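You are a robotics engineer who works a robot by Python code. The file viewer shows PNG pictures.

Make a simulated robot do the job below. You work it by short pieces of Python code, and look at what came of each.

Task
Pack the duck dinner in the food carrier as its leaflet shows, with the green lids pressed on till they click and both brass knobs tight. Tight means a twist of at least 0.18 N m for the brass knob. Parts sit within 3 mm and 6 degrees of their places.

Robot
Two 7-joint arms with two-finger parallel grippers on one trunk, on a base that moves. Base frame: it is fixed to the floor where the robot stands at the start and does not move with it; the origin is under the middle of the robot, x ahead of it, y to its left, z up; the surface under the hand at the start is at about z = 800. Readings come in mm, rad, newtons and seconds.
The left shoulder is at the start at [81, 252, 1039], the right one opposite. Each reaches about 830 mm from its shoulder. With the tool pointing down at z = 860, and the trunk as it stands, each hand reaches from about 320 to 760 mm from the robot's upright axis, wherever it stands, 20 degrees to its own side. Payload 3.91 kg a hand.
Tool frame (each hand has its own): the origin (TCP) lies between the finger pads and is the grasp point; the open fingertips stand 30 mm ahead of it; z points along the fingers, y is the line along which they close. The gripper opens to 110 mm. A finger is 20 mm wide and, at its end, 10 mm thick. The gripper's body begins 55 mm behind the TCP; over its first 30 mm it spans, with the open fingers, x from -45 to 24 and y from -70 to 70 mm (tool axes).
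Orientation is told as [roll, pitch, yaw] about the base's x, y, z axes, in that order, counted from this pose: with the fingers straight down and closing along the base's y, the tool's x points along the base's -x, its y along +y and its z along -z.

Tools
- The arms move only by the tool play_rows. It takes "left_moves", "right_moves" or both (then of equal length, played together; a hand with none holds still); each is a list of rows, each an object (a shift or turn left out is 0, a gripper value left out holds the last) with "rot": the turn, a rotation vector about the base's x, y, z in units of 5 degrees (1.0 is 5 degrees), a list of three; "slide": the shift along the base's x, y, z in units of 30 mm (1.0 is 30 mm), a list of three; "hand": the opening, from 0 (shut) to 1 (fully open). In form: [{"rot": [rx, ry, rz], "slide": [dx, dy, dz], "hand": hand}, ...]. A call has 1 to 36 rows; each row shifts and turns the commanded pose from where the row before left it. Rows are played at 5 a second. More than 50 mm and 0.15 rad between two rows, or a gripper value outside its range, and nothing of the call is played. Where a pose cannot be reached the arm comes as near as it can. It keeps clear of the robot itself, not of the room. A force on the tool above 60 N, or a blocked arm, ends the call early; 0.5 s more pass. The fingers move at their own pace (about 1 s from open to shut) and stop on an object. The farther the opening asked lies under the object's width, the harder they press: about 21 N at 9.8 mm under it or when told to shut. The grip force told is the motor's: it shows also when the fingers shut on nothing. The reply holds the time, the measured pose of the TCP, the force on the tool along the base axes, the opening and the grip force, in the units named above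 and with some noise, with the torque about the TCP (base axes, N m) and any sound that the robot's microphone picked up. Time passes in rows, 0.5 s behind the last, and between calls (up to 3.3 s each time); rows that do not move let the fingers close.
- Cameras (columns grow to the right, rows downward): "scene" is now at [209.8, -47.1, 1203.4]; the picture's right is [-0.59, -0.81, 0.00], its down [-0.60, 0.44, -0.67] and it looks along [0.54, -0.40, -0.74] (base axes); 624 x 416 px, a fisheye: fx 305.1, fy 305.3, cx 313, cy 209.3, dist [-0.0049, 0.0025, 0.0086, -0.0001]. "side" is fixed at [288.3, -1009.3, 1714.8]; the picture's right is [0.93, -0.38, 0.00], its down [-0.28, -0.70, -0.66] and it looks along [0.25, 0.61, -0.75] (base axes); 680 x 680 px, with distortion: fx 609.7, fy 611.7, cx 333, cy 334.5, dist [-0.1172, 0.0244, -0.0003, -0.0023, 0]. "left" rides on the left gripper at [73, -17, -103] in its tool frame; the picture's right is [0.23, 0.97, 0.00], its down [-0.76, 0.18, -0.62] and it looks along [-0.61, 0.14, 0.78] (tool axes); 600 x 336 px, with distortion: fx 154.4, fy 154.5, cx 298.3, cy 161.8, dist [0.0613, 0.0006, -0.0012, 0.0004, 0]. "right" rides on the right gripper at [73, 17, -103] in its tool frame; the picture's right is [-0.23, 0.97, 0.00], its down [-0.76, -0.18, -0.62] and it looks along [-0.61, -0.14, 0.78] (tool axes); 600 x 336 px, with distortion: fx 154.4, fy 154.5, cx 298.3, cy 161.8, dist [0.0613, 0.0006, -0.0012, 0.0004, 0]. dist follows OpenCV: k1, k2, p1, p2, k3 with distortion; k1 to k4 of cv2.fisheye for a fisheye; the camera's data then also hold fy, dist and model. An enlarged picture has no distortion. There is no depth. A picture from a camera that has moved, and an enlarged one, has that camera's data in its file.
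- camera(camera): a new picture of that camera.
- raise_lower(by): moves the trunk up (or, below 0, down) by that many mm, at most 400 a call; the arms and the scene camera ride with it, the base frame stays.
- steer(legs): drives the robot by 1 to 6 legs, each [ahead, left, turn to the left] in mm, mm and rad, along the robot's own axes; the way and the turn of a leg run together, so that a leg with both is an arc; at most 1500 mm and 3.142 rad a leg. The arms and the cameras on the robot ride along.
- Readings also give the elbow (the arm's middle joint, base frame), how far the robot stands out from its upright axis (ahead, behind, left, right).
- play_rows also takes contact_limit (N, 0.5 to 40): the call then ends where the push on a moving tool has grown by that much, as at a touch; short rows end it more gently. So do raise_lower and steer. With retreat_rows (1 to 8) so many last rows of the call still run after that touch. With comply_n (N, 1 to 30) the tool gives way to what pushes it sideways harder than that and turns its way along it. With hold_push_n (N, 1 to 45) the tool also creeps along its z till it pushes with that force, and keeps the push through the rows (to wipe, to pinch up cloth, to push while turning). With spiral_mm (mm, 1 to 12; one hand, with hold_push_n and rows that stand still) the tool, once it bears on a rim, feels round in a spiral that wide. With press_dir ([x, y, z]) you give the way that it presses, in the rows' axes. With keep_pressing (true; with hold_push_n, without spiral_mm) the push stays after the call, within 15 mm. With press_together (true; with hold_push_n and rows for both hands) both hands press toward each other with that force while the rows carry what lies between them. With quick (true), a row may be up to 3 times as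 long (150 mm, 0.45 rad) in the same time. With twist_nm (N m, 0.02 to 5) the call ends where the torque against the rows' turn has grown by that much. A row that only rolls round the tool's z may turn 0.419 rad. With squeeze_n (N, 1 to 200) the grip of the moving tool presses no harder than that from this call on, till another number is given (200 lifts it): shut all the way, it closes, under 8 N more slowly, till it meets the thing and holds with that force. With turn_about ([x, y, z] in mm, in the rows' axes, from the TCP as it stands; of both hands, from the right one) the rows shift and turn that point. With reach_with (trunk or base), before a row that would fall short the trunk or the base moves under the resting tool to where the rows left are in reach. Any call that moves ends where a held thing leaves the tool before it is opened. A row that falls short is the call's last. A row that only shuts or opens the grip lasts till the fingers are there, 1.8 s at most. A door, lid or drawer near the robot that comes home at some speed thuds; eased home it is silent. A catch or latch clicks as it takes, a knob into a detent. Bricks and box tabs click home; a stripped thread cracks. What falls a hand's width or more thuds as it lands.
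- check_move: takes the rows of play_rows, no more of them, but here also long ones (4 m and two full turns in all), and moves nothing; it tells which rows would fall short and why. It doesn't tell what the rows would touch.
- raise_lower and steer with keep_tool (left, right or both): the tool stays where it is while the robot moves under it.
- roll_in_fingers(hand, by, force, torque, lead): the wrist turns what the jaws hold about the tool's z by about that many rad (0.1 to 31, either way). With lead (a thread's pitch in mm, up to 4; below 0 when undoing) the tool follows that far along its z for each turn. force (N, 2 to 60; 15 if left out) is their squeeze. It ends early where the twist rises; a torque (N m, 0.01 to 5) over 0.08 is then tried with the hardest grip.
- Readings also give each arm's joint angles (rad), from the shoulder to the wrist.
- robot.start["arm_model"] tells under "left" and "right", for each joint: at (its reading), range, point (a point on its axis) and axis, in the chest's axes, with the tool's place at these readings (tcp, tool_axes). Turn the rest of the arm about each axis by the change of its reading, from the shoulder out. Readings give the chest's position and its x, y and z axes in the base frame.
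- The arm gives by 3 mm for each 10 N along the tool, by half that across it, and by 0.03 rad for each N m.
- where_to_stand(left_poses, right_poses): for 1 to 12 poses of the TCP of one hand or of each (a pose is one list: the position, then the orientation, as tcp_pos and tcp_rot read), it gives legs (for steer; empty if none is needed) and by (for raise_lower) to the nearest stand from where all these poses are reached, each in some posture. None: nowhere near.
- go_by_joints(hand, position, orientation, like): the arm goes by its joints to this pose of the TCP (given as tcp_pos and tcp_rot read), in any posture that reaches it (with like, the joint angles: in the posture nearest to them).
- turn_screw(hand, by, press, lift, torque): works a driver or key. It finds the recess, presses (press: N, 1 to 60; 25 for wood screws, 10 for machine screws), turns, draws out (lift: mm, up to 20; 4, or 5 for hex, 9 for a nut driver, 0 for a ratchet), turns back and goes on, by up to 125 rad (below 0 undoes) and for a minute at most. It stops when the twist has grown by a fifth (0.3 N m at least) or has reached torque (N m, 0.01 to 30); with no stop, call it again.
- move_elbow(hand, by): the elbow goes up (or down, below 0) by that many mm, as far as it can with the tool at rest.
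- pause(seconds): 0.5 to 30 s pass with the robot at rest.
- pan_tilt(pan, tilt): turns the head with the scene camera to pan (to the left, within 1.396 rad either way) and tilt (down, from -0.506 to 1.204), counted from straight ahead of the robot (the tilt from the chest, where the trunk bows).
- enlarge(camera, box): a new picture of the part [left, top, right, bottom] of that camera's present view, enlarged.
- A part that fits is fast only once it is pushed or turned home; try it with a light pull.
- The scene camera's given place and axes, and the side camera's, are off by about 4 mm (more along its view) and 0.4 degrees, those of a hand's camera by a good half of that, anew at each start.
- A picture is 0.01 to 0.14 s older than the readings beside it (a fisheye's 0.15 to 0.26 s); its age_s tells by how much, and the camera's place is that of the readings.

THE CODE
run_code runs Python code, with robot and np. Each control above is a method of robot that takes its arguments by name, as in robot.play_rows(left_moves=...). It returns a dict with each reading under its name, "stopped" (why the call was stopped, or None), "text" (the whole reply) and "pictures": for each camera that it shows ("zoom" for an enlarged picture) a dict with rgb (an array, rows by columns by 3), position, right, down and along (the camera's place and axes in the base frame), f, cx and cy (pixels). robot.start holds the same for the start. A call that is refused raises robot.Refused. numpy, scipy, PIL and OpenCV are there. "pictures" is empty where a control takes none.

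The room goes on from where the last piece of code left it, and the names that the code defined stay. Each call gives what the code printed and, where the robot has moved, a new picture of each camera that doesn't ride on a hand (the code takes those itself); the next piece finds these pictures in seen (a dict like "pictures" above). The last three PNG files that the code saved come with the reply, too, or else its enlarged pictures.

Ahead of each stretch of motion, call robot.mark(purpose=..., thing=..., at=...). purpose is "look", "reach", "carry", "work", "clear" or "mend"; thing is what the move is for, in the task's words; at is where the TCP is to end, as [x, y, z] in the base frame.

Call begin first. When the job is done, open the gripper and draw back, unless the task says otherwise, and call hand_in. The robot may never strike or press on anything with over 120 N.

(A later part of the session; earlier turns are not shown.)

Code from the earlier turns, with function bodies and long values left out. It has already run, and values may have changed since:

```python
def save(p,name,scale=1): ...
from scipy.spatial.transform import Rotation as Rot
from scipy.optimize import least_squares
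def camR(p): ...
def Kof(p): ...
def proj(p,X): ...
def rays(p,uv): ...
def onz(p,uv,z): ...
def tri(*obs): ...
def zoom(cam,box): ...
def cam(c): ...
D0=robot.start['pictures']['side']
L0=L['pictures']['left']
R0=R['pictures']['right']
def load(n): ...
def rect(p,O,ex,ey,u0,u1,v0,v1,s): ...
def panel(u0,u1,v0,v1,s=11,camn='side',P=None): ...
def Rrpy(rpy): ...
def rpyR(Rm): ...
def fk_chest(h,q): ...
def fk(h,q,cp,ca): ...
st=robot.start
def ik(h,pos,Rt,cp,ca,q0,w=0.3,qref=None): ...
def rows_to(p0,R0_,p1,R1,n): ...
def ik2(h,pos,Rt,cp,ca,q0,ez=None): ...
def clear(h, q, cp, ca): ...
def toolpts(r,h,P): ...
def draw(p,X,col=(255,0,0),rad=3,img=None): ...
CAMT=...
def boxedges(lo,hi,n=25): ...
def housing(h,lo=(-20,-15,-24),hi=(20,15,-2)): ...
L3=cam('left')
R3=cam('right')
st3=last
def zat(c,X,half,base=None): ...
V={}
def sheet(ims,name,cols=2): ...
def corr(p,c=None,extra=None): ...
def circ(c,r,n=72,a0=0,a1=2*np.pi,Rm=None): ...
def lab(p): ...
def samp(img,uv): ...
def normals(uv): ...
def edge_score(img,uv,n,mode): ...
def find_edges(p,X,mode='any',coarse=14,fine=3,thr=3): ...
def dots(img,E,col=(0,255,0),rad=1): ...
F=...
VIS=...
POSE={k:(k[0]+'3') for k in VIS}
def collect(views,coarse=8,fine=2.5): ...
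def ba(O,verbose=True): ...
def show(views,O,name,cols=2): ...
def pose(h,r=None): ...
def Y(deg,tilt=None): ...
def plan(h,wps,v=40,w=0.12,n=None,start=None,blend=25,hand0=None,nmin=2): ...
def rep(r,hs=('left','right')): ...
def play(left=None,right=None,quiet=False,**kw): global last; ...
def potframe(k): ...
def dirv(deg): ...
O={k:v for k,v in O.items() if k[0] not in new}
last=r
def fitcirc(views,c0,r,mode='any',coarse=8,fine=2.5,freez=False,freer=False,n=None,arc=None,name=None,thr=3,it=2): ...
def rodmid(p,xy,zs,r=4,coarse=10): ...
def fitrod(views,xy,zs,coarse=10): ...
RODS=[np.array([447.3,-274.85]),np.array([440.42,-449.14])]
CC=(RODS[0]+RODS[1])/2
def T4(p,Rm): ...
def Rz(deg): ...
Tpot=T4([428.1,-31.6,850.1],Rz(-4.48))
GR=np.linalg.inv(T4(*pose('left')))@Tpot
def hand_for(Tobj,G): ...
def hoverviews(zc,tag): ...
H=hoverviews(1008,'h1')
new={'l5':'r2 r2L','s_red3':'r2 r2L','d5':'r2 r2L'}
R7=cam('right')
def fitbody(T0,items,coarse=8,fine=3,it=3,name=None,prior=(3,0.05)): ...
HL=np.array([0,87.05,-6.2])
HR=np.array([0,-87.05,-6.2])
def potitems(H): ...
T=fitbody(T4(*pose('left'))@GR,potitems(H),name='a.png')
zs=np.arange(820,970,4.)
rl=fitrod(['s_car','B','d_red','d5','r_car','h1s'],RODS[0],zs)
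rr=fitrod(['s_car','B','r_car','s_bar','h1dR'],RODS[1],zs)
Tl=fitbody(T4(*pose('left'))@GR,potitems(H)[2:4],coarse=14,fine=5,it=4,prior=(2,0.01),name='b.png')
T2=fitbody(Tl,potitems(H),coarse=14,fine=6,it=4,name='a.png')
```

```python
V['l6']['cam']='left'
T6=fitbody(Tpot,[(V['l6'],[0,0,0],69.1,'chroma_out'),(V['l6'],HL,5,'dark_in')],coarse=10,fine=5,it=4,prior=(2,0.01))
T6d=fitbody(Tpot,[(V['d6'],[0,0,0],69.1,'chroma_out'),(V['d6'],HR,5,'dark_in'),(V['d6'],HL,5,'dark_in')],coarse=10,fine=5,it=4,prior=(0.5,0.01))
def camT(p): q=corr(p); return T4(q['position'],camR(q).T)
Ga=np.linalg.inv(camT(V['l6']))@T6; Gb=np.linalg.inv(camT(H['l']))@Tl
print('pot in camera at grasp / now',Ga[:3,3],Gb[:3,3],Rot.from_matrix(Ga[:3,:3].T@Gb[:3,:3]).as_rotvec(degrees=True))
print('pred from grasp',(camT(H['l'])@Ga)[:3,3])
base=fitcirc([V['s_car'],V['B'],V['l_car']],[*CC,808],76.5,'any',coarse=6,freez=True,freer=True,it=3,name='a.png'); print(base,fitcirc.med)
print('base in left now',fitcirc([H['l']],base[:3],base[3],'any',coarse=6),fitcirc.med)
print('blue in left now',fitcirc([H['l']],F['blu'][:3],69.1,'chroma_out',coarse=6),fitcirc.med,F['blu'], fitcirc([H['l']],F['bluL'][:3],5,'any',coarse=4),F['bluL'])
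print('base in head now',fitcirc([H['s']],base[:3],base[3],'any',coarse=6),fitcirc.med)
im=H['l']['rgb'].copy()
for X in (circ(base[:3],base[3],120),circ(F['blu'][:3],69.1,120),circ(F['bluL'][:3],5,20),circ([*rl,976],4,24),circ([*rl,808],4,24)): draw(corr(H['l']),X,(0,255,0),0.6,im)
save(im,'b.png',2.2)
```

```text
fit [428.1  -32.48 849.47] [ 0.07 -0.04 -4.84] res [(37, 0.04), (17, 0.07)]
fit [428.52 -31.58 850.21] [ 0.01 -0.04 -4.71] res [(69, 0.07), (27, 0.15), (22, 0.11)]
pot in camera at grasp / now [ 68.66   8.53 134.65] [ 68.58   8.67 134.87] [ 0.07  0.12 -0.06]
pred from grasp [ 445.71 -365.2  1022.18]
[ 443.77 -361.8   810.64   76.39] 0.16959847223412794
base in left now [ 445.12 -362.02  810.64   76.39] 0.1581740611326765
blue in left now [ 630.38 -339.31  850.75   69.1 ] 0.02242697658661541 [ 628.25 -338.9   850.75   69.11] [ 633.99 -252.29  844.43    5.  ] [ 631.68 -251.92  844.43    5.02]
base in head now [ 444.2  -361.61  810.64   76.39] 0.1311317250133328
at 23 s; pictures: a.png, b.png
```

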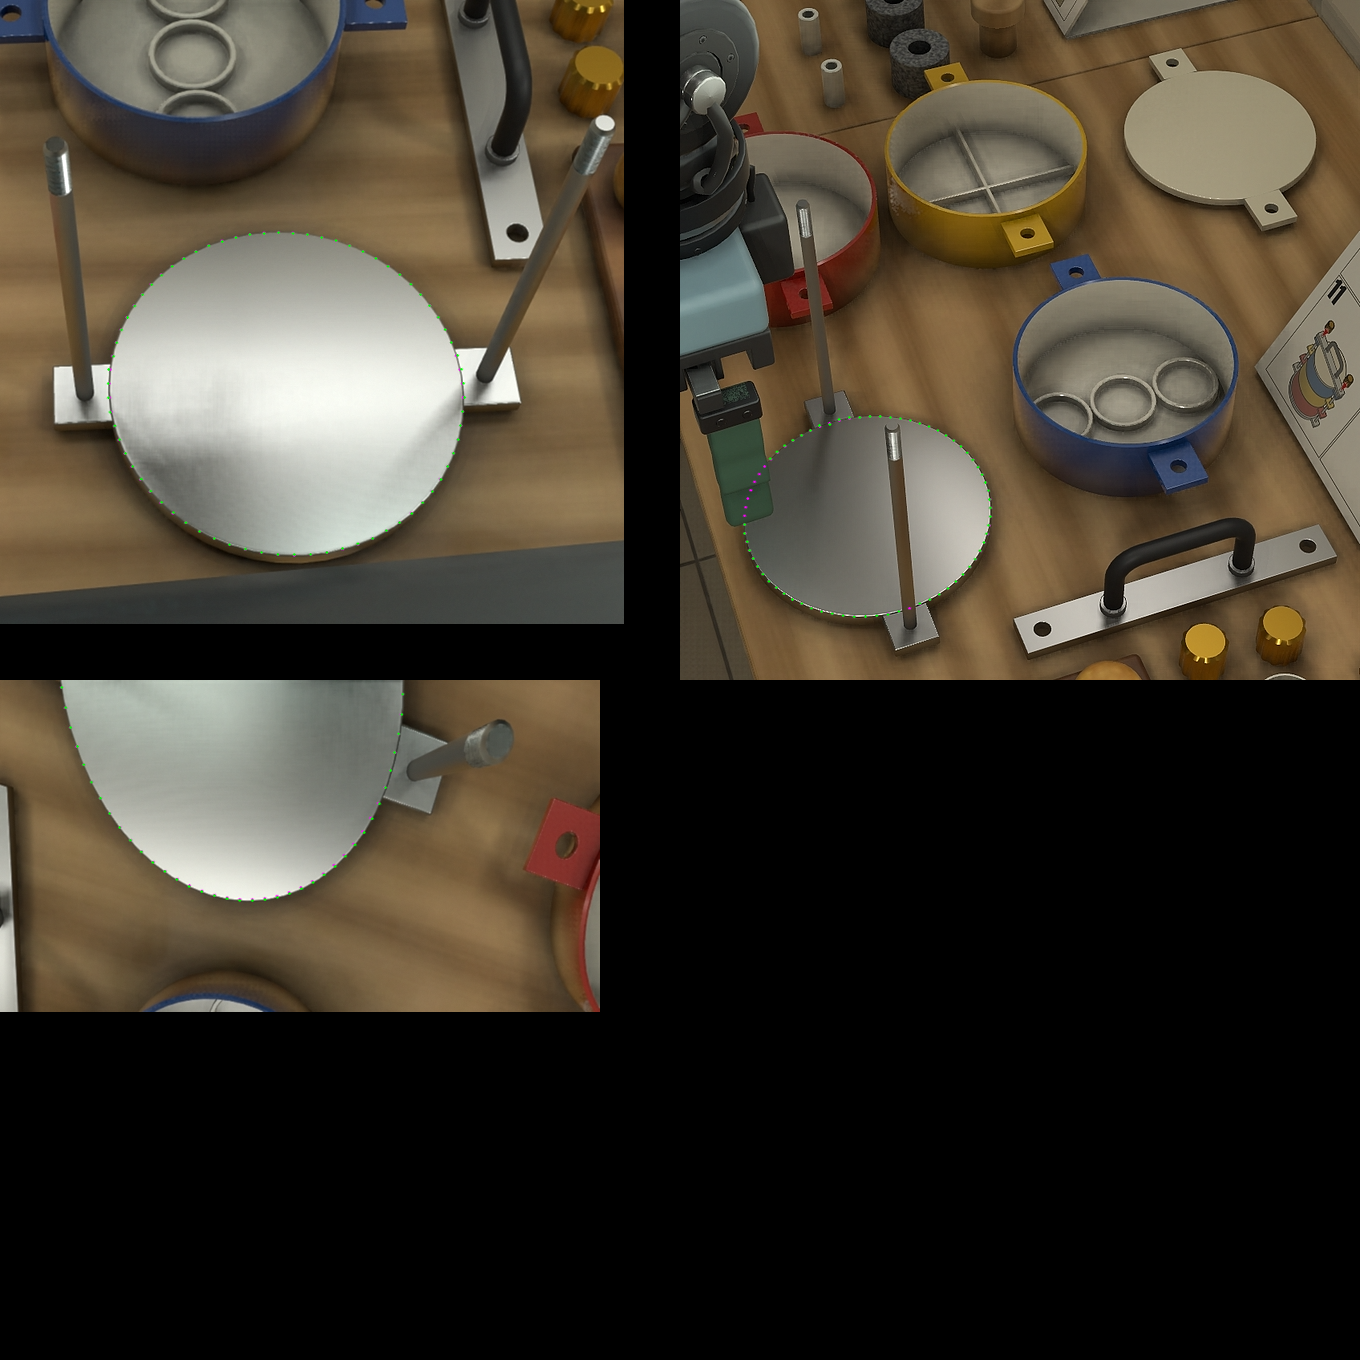

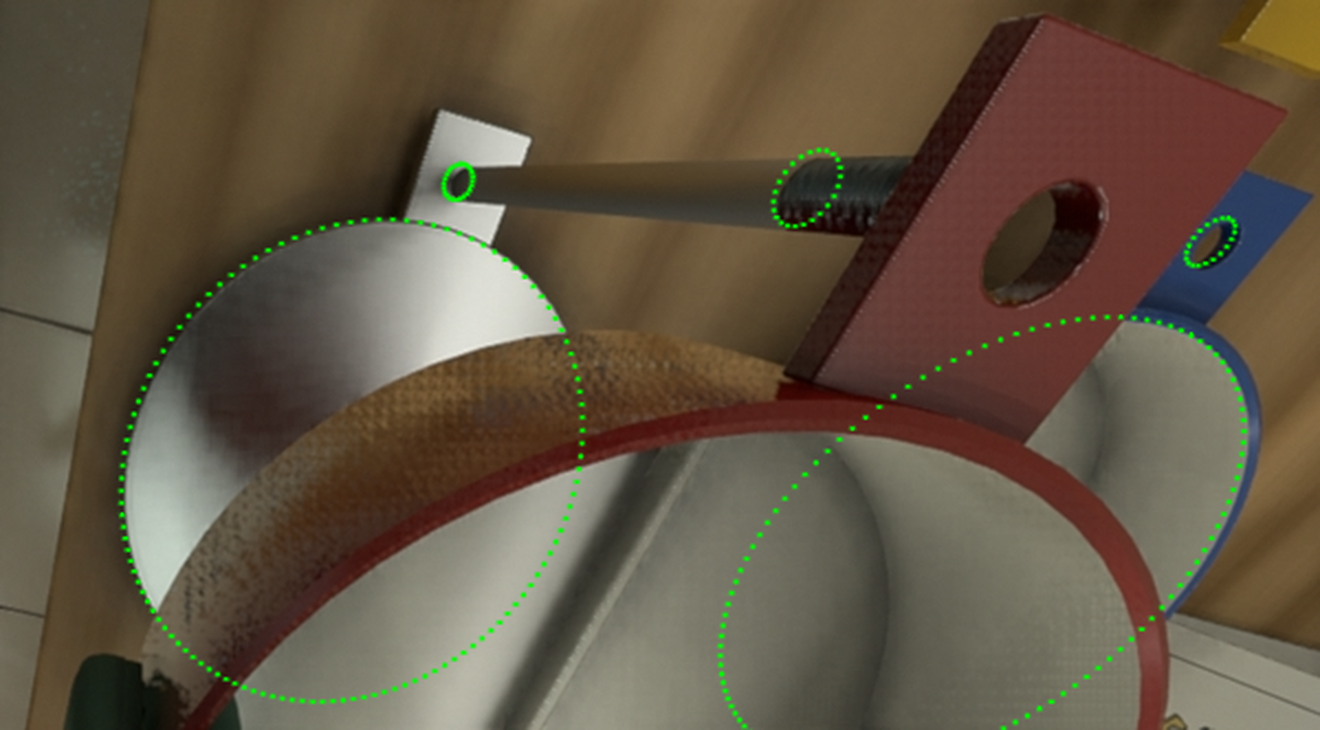

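```python
def camintool(p,r,h):
    pp,Rm=pose(h,r); return (np.array(p['position'])-pp)@Rm, Rot.from_matrix((camR(p)@Rm)@CAMT[h][1].T).as_rotvec(degrees=True)
for p,r_ in ((L0,st),(L3,st3),(V['l5'],V['l5']['st']),(H['l'],last)): print(*camintool(p,r_,'left'))
for p,r_ in ((R0,st),(R3,st3),(R7,last)): print(*camintool(p,r_,'right'))
x=robot.camera(camera='left'); print(x['text']); print(x.keys())
for i in range(3): print(cam('left')['position'])
for h in ('left','right'):
  for r_ in (st,st3,V['l5']['st'],last):
    pf,Rf,_,_=fk(h,r_[h+'_joint angles'],r_['chest position'],r_['chest axes']); print(h,pf-pose(h,r_)[0],Rot.from_matrix(Rf@pose(h,r_)[1].T).as_rotvec(degrees=True))
```

```text
[  72.34  -17.06 -102.13] [0. 0. 0.]
[  73.27  -17.61 -103.33] [ 0.08  0.17 -0.02]
[  71.73  -18.36 -102.08] [-0.13  0.11  0.05]
[  72.21  -15.59 -104.59] [-0.09  0.22 -0.13]
[  73.12   17.52 -101.61] [0. 0. 0.]
[  74.08   19.17 -103.01] [0.01 0.04 0.08]
[  69.52   17.58 -101.52] [-0.05  0.18  0.09]
taken
dict_keys(['stopped', 'text', 'taken', 'pictures'])
[ 362.  -289.1 1121.5]
[ 362.  -289.1 1121.5]
[ 362.  -289.1 1121.5]
left [-0.04  0.26 -1.07] [ 0.11 -0.04 -0.05]
left [-0.75  1.02 -0.36] [ 0.02 -0.   -0.  ]
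left [-1.24 -0.08 -1.56] [0.09 0.03 0.09]
left [ 0.17  0.09 -0.44] [ 0.08 -0.   -0.18]
right [ 0.71  0.99 -1.96] [0.21 0.05 0.09]
right [-0.85  0.57  0.85] [ 0.05 -0.04  0.07]
right [-0.75  0.64 -0.66] [0.14 0.12 0.07]
right [-1.78 -0.72 -0.74] [ 0.02 -0.11  0.  ]
at 23 s; pictures: none, as the robot has not moved
```

```python
RODS=[rl,rr]; CC=(rl+rr)/2; u_=rl-rr; CA=np.degrees(np.arctan2(-u_[0],u_[1])); print(CC,CA)
Gcam=Gb.copy()
def delta_rows(h,Tnow,Tgoal,n=2):
    p,Rm=pose(h); Th=Tgoal@np.linalg.inv(Tnow)@T4(p,Rm); rv=Rot.from_matrix(Th[:3,:3]@Rm.T).as_rotvec()
    return [dict(slide=((Th[:3,3]-p)/30/n).tolist(),rot=(np.degrees(rv)/5/n).tolist()) for i in range(n)]
Tn=T.copy(); Tn[1,3]-=0.15
rows=delta_rows('left',Tn,T4([*CC,1012],Rz(CA)),3); print(rows[0])
r=play(left=rows)
H=hoverviews(1002,'h2')
def heldpot(H,Tg,name='a.png'):
    Tf=fitbody(Tg,[(H['d'],[0,0,0],69.1,'chroma_out'),(H['s'],[0,0,0],69.1,'chroma_out'),(H['dR'],HR,5,'dark_in')],name=name,prior=(3,0.02))
    for hb,rod in ((HL,RODS[0]),(HR,RODS[1])):
        x=Tf[:3,:3]@(hb+[0,0,-6])+Tf[:3,3]; print('  hole underside',x,'to rod',rod-x[:2])
    return Tf
T=heldpot(H,T4([*CC,1012],Rz(CA)))
Tl=camT(H['l'])@Gcam; m=rodmid(H['l'],RODS[0],np.arange(900,970,4.),coarse=8); x=Tl[:3,:3]@(HL+[0,0,-6])+Tl[:3,3]; print('left cam: hole',x,'normal',m[0],'offset',m[1]-m[0]@x[:2])
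sheet([H['dR'],H['l']],'b.png')
```

```text
[ 443.96 -361.8 ] -2.291434323125185
{'slide': [-5.0654690833577355e-05, 0.026888622758024717, -0.10520449670976985], 'rot': [-0.001535091662185021, -0.03102460020447362, 0.026051825477731095]}
t=24.3 stopped=None
 left: pos [372.7, -358.1, 1007.1] rpy° [  0.17   0.23 -91.85] F [-0.1, 0.0, -1.0] M [0.03, 0.12, 0.02] w 4.8 g 20.4 elbow [432.5, -54.7, 1184.0] q [1.911, 0.017, -1.536, 1.878, 1.56, -1.616, 0.255]
 left joints allow a turn about the tool's z of: [3.142, -2.793]
fit [ 442.2  -360.72 1012.93] [-0.09  0.01 -2.26] res [(68, 0.07), (30, 0.18), (28, 0.08)]
  hole underside [ 445.62 -273.75 1000.6 ] to rod [ 1.82 -1.01]
  hole underside [ 438.77 -447.72 1000.86] to rod [ 1.7  -1.11]
left cam: hole [ 447.93 -272.68  998.77] normal [ 0.12 -0.99] offset 1.1983750742556367
at 24 s; pictures: scene, side, a.png, b.png
```

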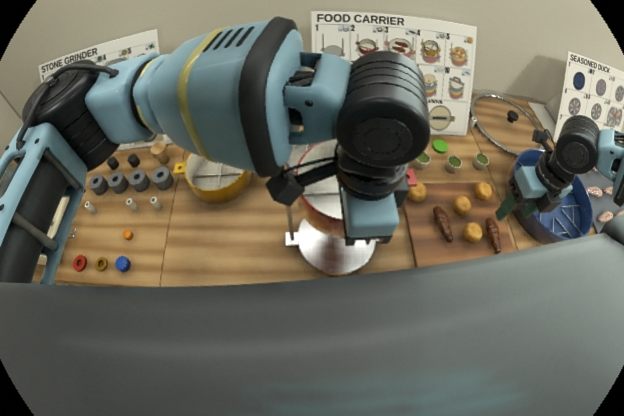

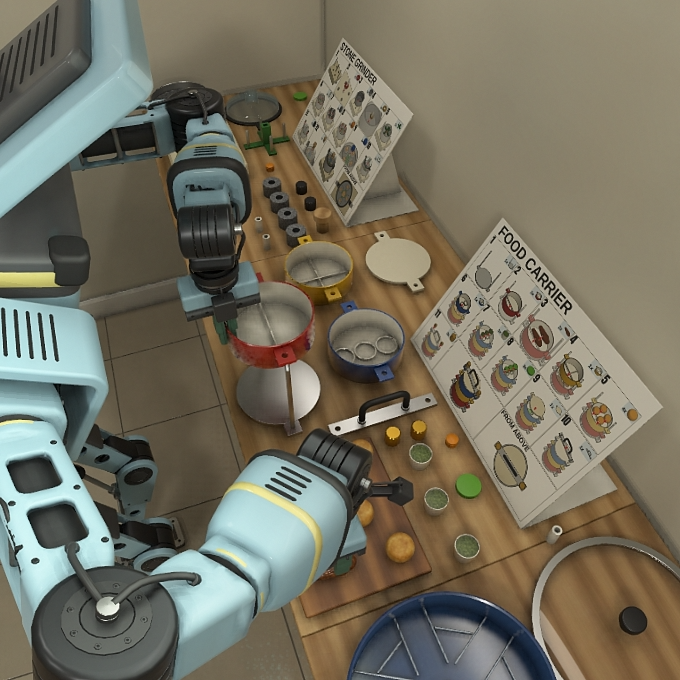

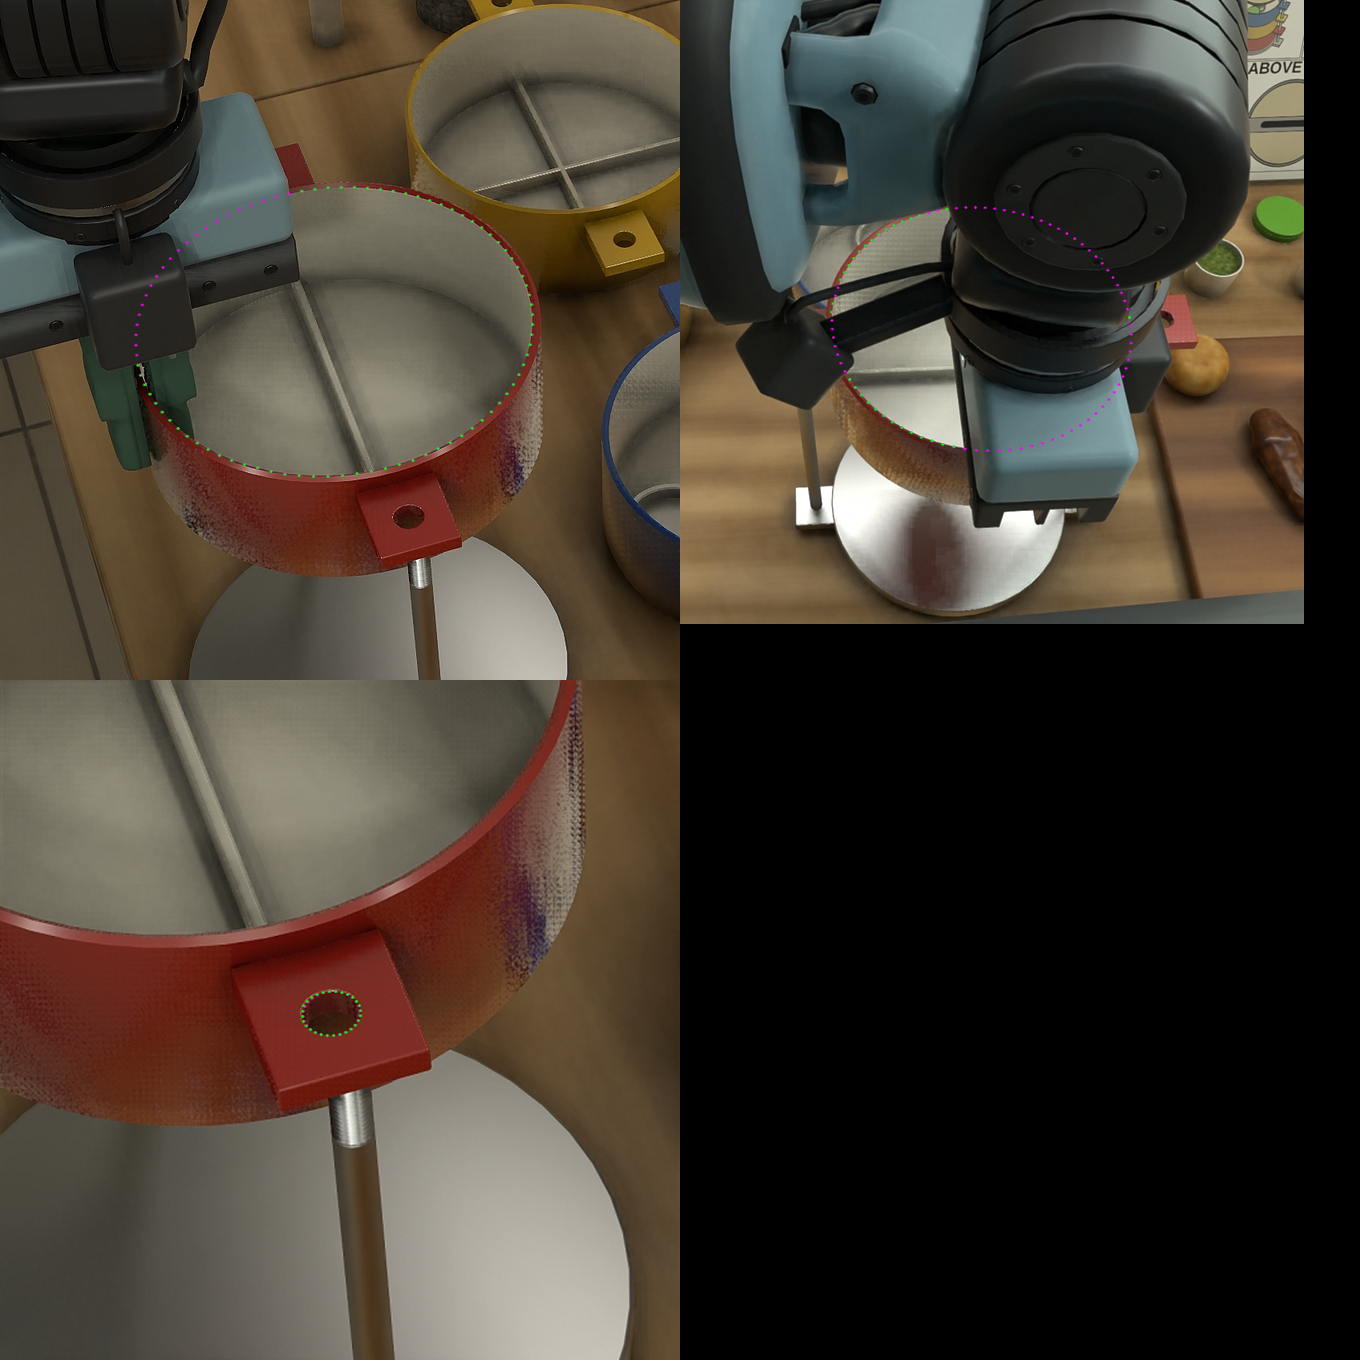

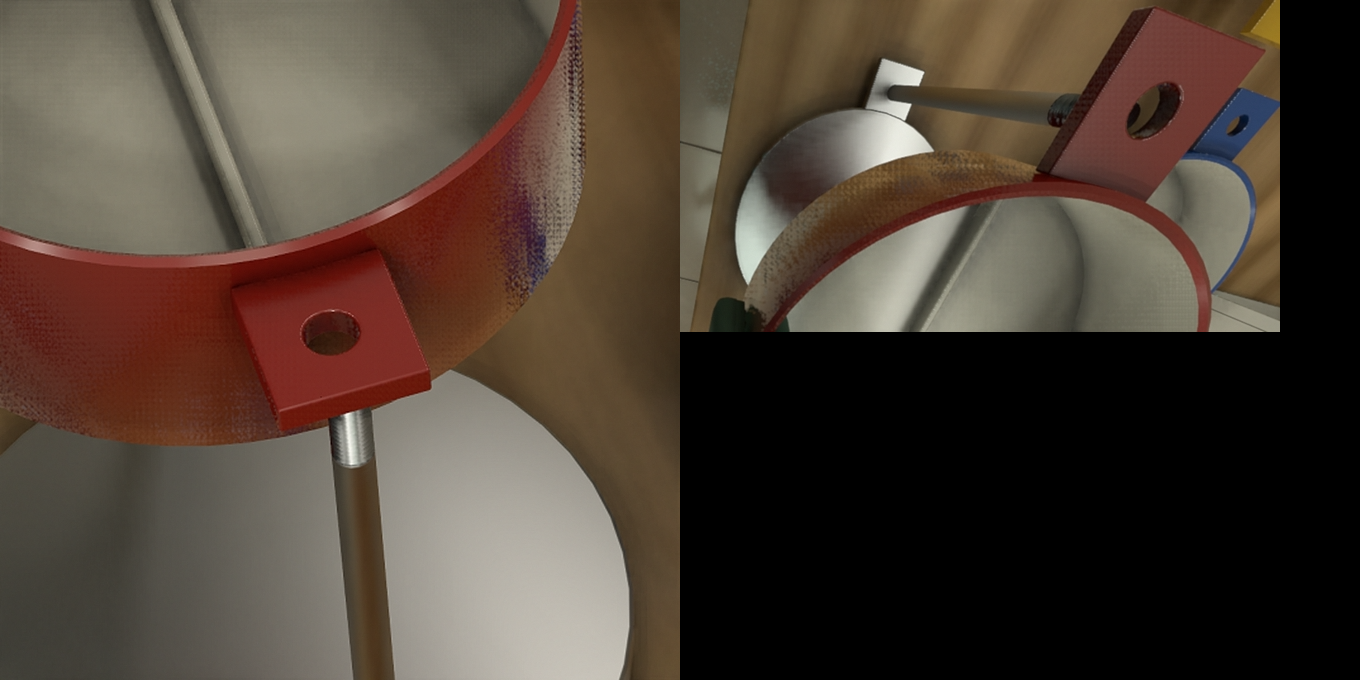

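```python
def S(dx=0,dy=0,dz=0,rot=None,hand=None):
    row=dict(slide=[dx/30,dy/30,dz/30])
    if rot is not None: row['rot']=[x/5 for x in rot]
    if hand is not None: row['hand']=hand
    return row
rows=[S(1.7,-1.05,-1.5),S(dz=-1),S(dz=-2),S(dz=-3),S(dz=-4),S(dz=-5),S(dz=-5)]
robot.mark(purpose='carry',thing='red pot',at=[374.5,-359,858])
r=play(left=rows,contact_limit=4)
H=hoverviews(985,'h3')
T=heldpot(H,T4([*CC,991.5],Rz(CA)))
sheet([H['dR'],H['l']],'b.png'); print(clear('left',r['left_joint angles'],r['chest position'],r['chest axes']))
```

```text
t=26.1 stopped=None
 left: pos [376.2, -357.8, 985.4] rpy° [  0.06   0.29 -91.79] F [-0.4, 0.2, -2.3] M [0.01, 0.1, 0.01] w 4.8 g 21.1 elbow [427.9, -56.1, 1172.2] q [1.876, 0.017, -1.573, 1.869, 1.515, -1.588, 0.246]
 left joints allow a turn about the tool's z of: [3.142, -2.793]
fit [ 444.41 -360.95  990.17] [-0.01  0.02 -2.22] res [(67, 0.07), (23, 0.2), (16, 0.24)]
  hole underside [ 447.78 -273.97  977.95] to rod [-0.34 -0.8 ]
  hole underside [ 441.02 -447.93  977.99] to rod [-0.55 -0.9 ]
{'fore': 108, 'body': 55, 'cam': 91, 'wrist': 148}
at 26 s; pictures: scene, side, a.png, b.png
```

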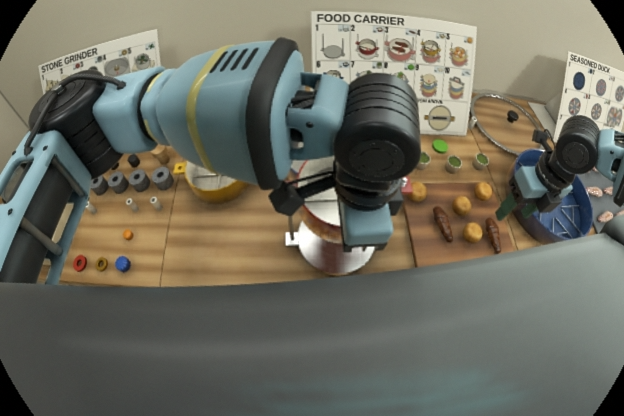

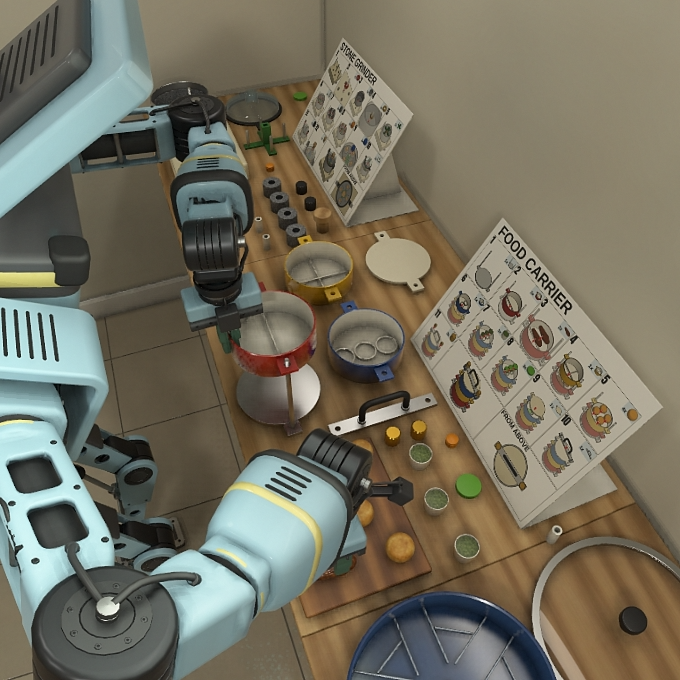

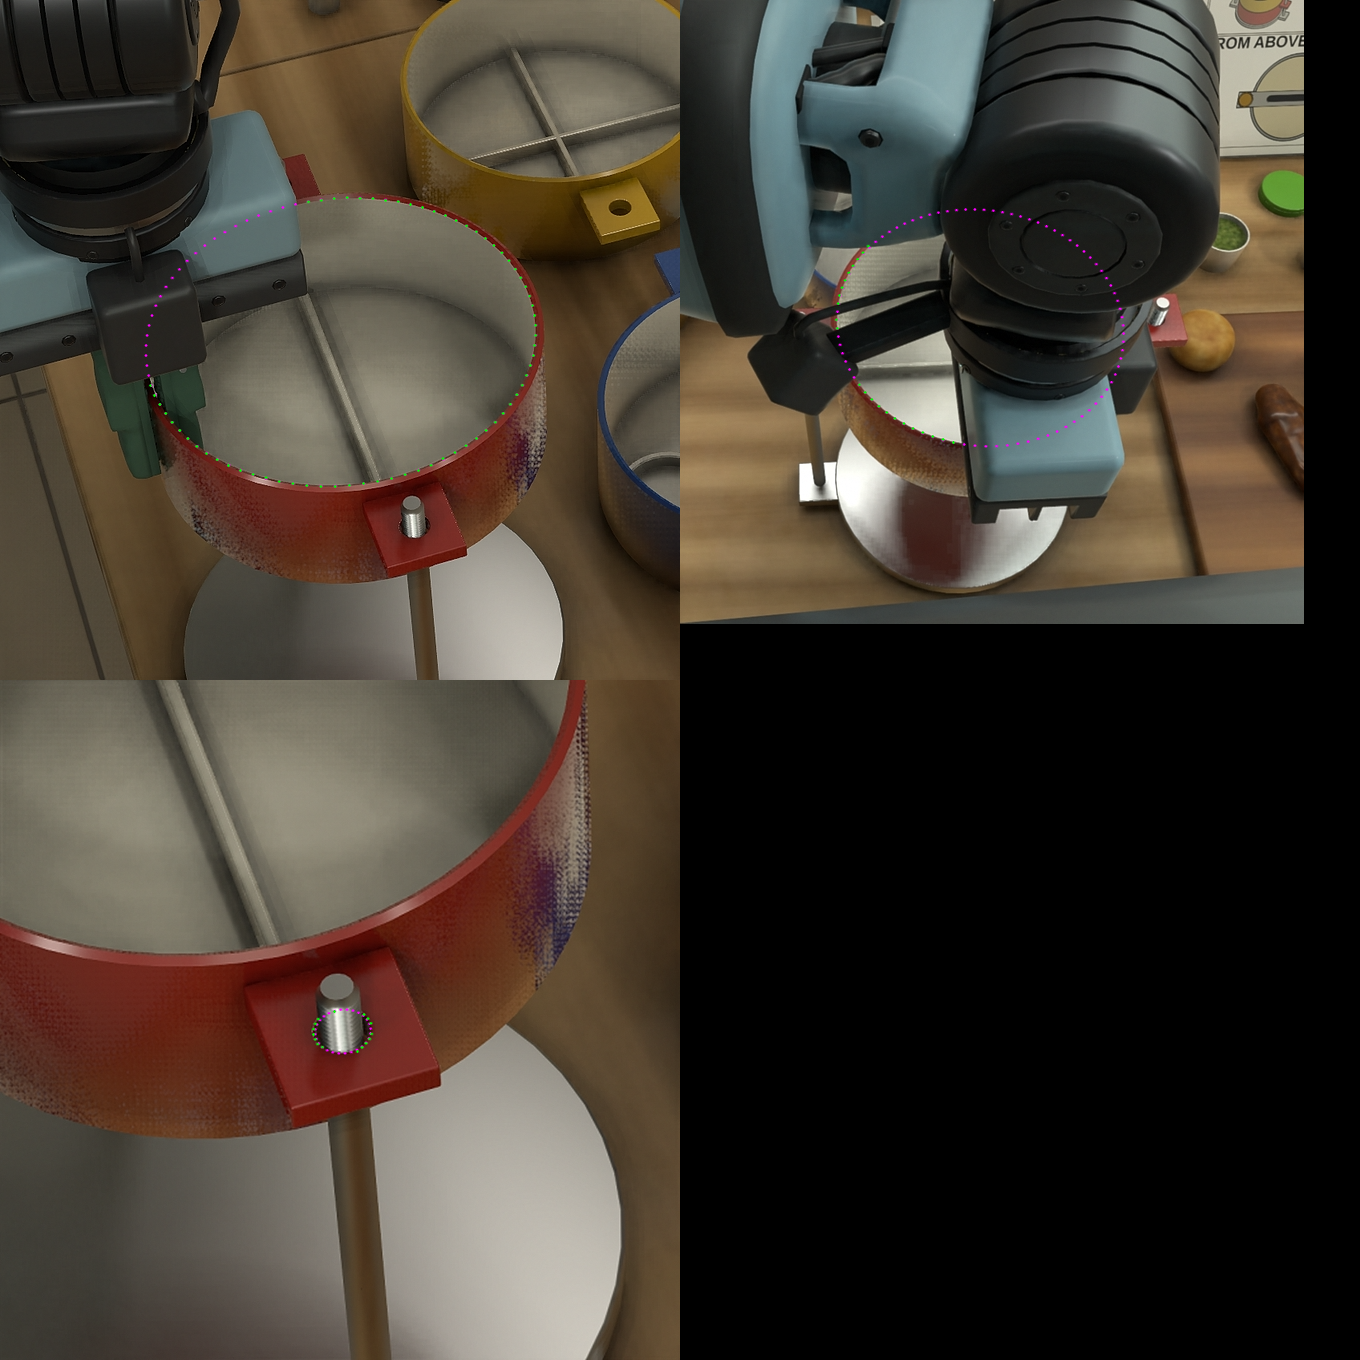

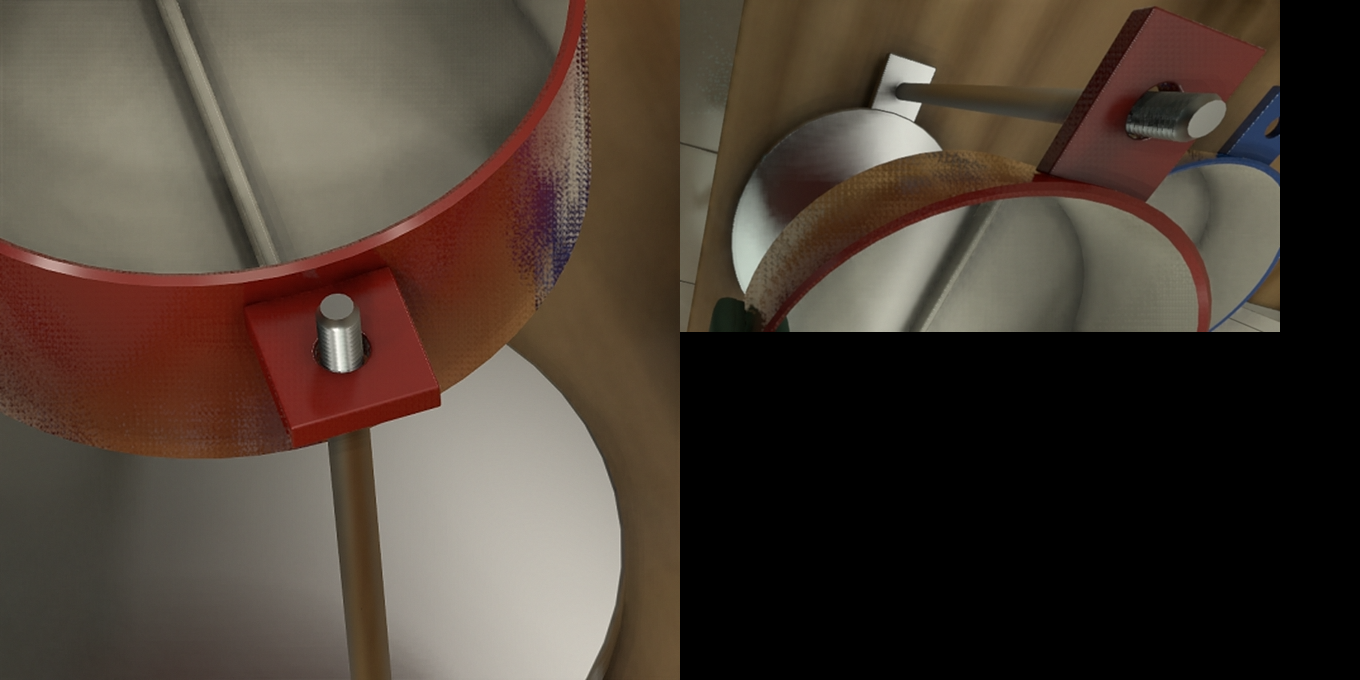

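```python
cp,ca=last['chest position'],last['chest axes']; q=np.array(last['left_joint angles']); p,Rm=pose('left')
for ez in (None,1100,1150,1200):
    qq=q.copy()
    for dz in (-30,-60,-90,-110,-130):
        qq,e=ik2('left',p+[0,0,dz],Rm,cp,ca,qq,ez)
    print(ez,qq,fk('left',qq,cp,ca)[2][3],clear('left',qq,cp,ca))
def forepts(h,r):
    pp,Rm,pts,axs=fk(h,r[h+'_joint angles'],r['chest position'],r['chest axes']); W=pts[5]; a=pts[4]-W; a/=np.linalg.norm(a); b=axs[5]; c_=np.cross(a,b)
    t=np.linspace(0,2*np.pi,60)
    return np.vstack([W+a*s+r_*(np.outer(np.cos(t),b)+np.outer(np.sin(t),c_)) for s,r_ in ((65,76),(110,72),(190,45))])
za=zoom('side',[130,90,330,290]); za['cam']='side'; zb=zoom('scene',[80,10,430,260]); zb['cam']='scene'
sheet([draw(corr(za),forepts('left',last),rad=1.2),draw(corr(zb),forepts('left',last),rad=1.2)],'a.png')
```

```text
None [ 1.69  0.01 -1.79  1.76  1.28 -1.42  0.2 ] [ 418.24  -58.38 1102.69] {'fore': 5, 'body': 34, 'cam': 52, 'wrist': 58}
1100 [ 1.68  0.01 -1.78  1.76  1.28 -1.43  0.2 ] [ 417.54  -57.78 1100.  ] {'fore': 5, 'body': 34, 'cam': 52, 'wrist': 58}
1150 [ 1.84 -0.04 -1.93  1.76  1.41 -1.24  0.24] [ 426.07  -72.68 1150.  ] {'fore': 14, 'body': 34, 'cam': 52, 'wrist': 58}
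1200 [ 2.01 -0.12 -2.08  1.76  1.54 -1.05  0.26] [ 424.68  -96.05 1200.  ] {'fore': 25, 'body': 34, 'cam': 52, 'wrist': 58}
at 26 s; pictures: a.png
```

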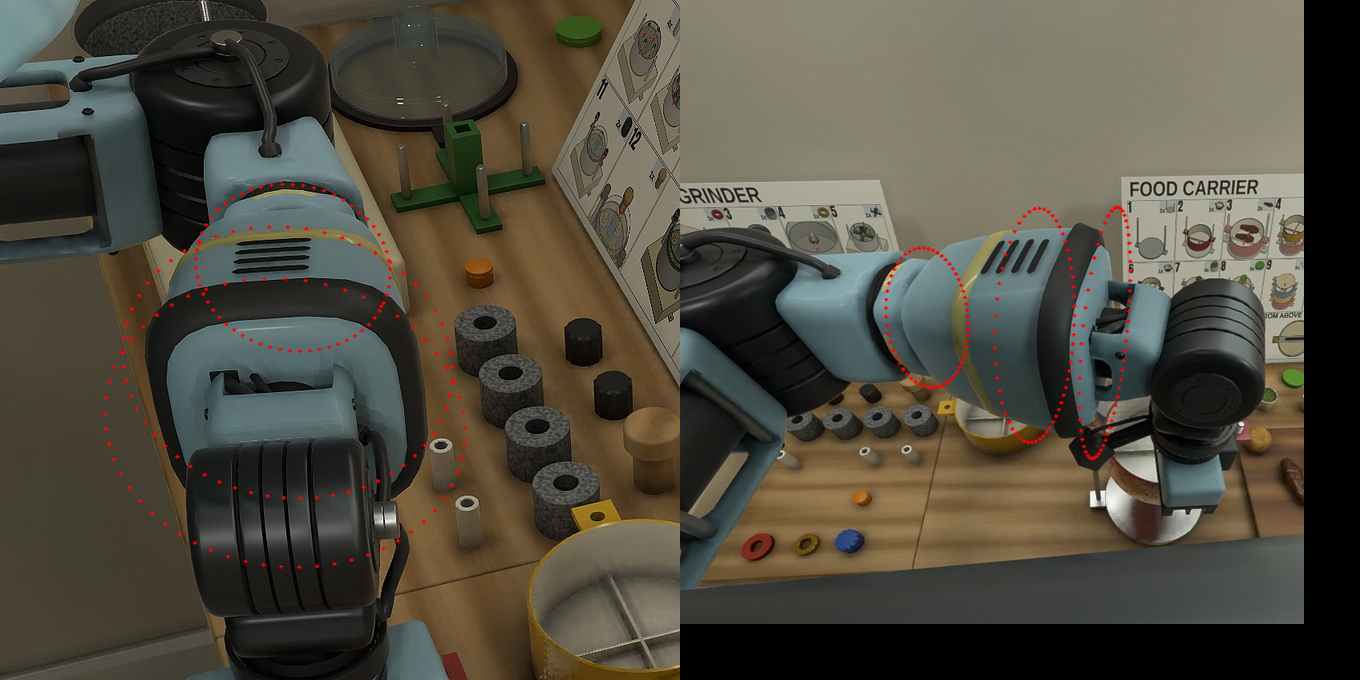

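```python
rows=[S(-0.3,-0.7,-8),S(dz=-14),S(dz=-18),S(dz=-20),S(dz=-18),S(dz=-14),S(dz=-8)]
r=play(left=rows); print(clear('left',r['left_joint angles'],r['chest position'],r['chest axes']))
H=hoverviews(900,'h4')
zs=np.arange(900,970,4.)
fitrod([H['d'],H['s'],H['dR']],RODS[1],zs); print(RODS)
sheet([H['s'],H['d'],H['l']],'b.png')
```

```text
t=27.9 stopped=None
 left: pos [374.9, -358.8, 886.4] rpy° [  0.17   0.34 -91.79] F [-0.8, 0.5, -1.8] M [-0.05, 0.1, -0.02] w 4.8 g 20.8 elbow [425.5, -57.7, 1120.0] q [1.73, 0.012, -1.742, 1.805, 1.33, -1.457, 0.22]
 left joints allow a turn about the tool's z of: [3.142, -2.967]
{'fore': 27, 'body': 34, 'cam': 53, 'wrist': 74}
[ 440.62 -448.37] {'side': -0.02, 'scene': 0.0}
[array([ 447.44, -274.77]), array([ 440.47, -448.83])]
at 28 s; pictures: scene, side, b.png
```

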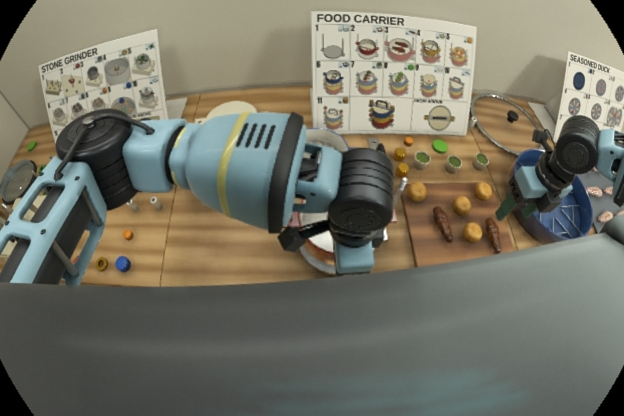

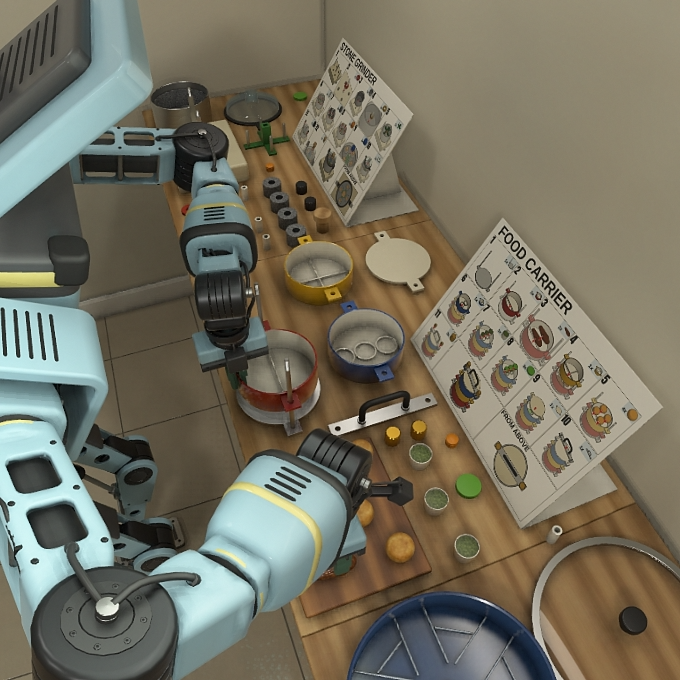

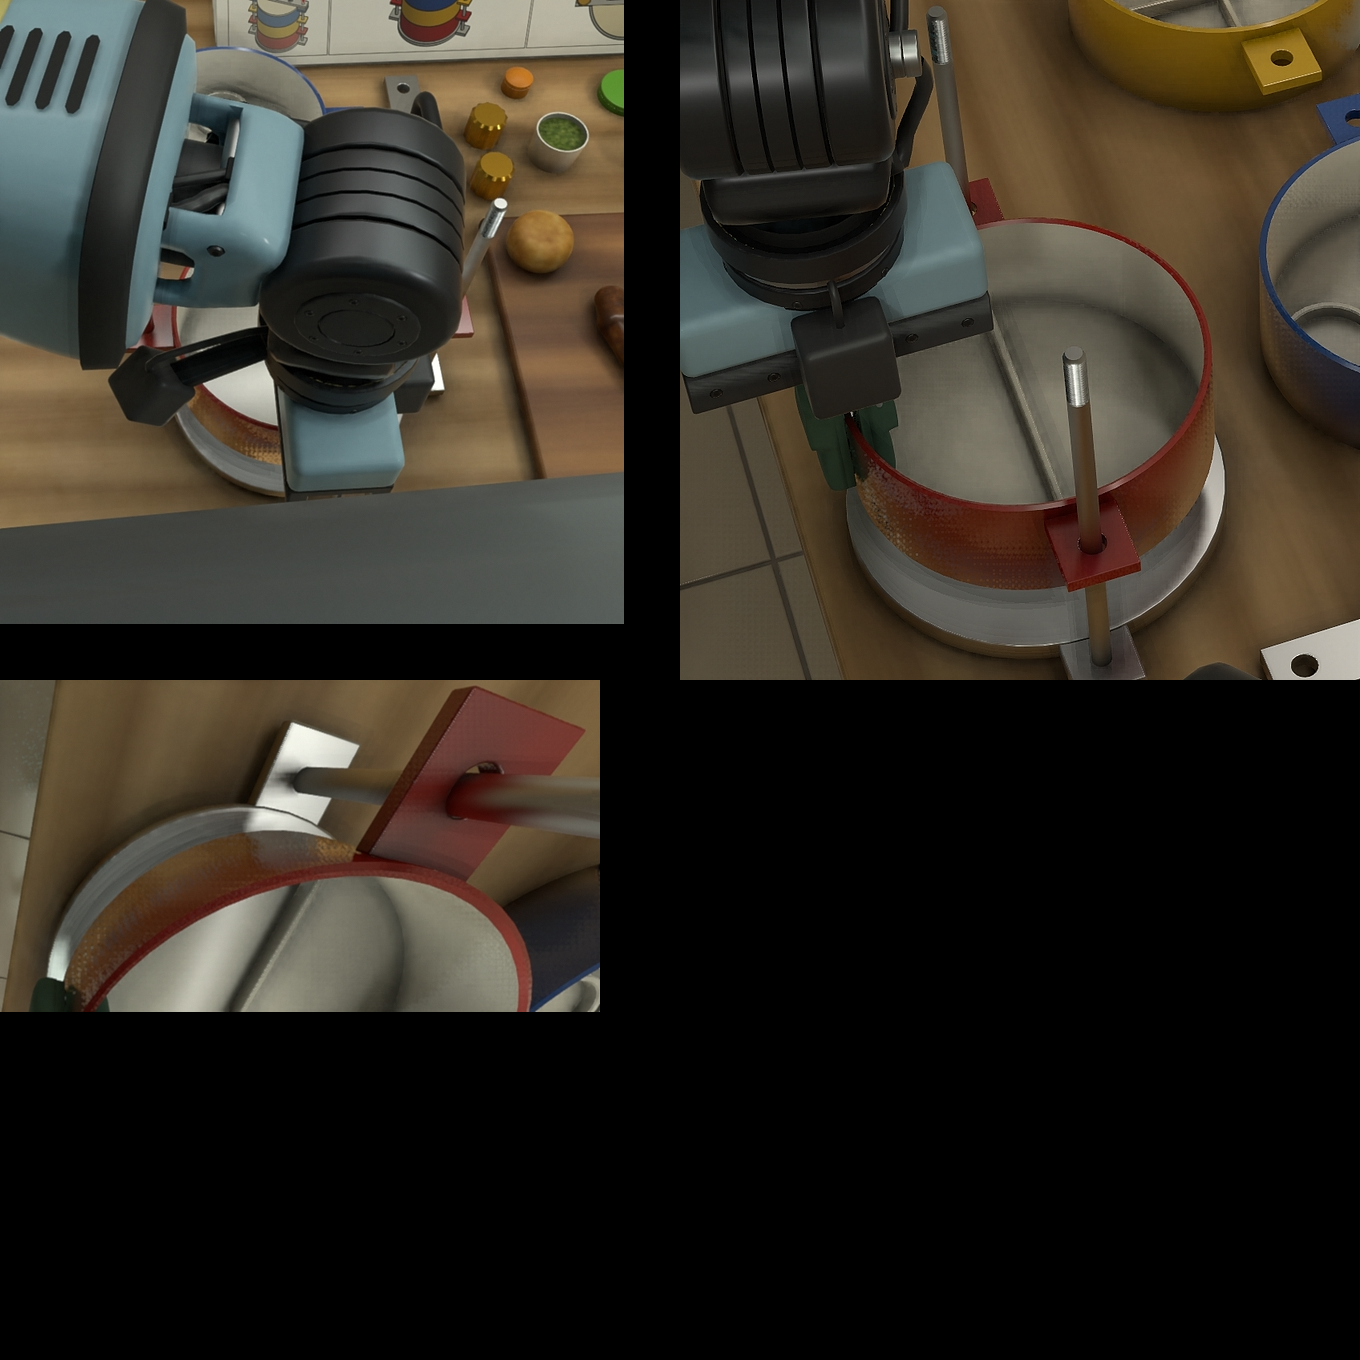

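```python
rows=[S(0,-0.4,-8),S(dz=-8),S(dz=-6),S(dz=-4),S(dz=-2),S(dz=-1.5),S(dz=-1.5),S(dz=-1.5)]
r=play(left=rows,contact_limit=3); print(clear('left',r['left_joint angles'],r['chest position'],r['chest axes']))
zd=zat('side',[*CC,880],75,D0)
print(fitcirc([zd],[*CC,860.6],69.1,'chroma_out',name='a.png'),fitcirc.med,CC)
```

```text
t=30.0 stopped=stopped in row 7 (left hand): the force on the tool changed by as much as was asked; the commanded pose now lies on the row's line, as far along as the tool got
 left: pos [374.8, -357.2, 858.8] rpy° [  0.06   0.34 -91.79] F [0.4, -0.6, -2.5] M [0.03, 0.12, -0.04] w 4.8 g 20.9 elbow [420.8, -57.4, 1107.3] q [1.693, 0.003, -1.792, 1.77, 1.288, -1.41, 0.213]
 left joints allow a turn about the tool's z of: [3.142, -3.142]
 stopped in row 7 (left hand): the force on the tool changed by as much as was asked; the commanded pose now lies on the row's line, as far along as the tool got
{'fore': 10, 'body': 34, 'cam': 54, 'wrist': 61}
[ 444.6 -359.1  860.6   69.1] 0.13693980886510815 [ 443.96 -361.8 ]
at 30 s; pictures: scene, side, a.png
```

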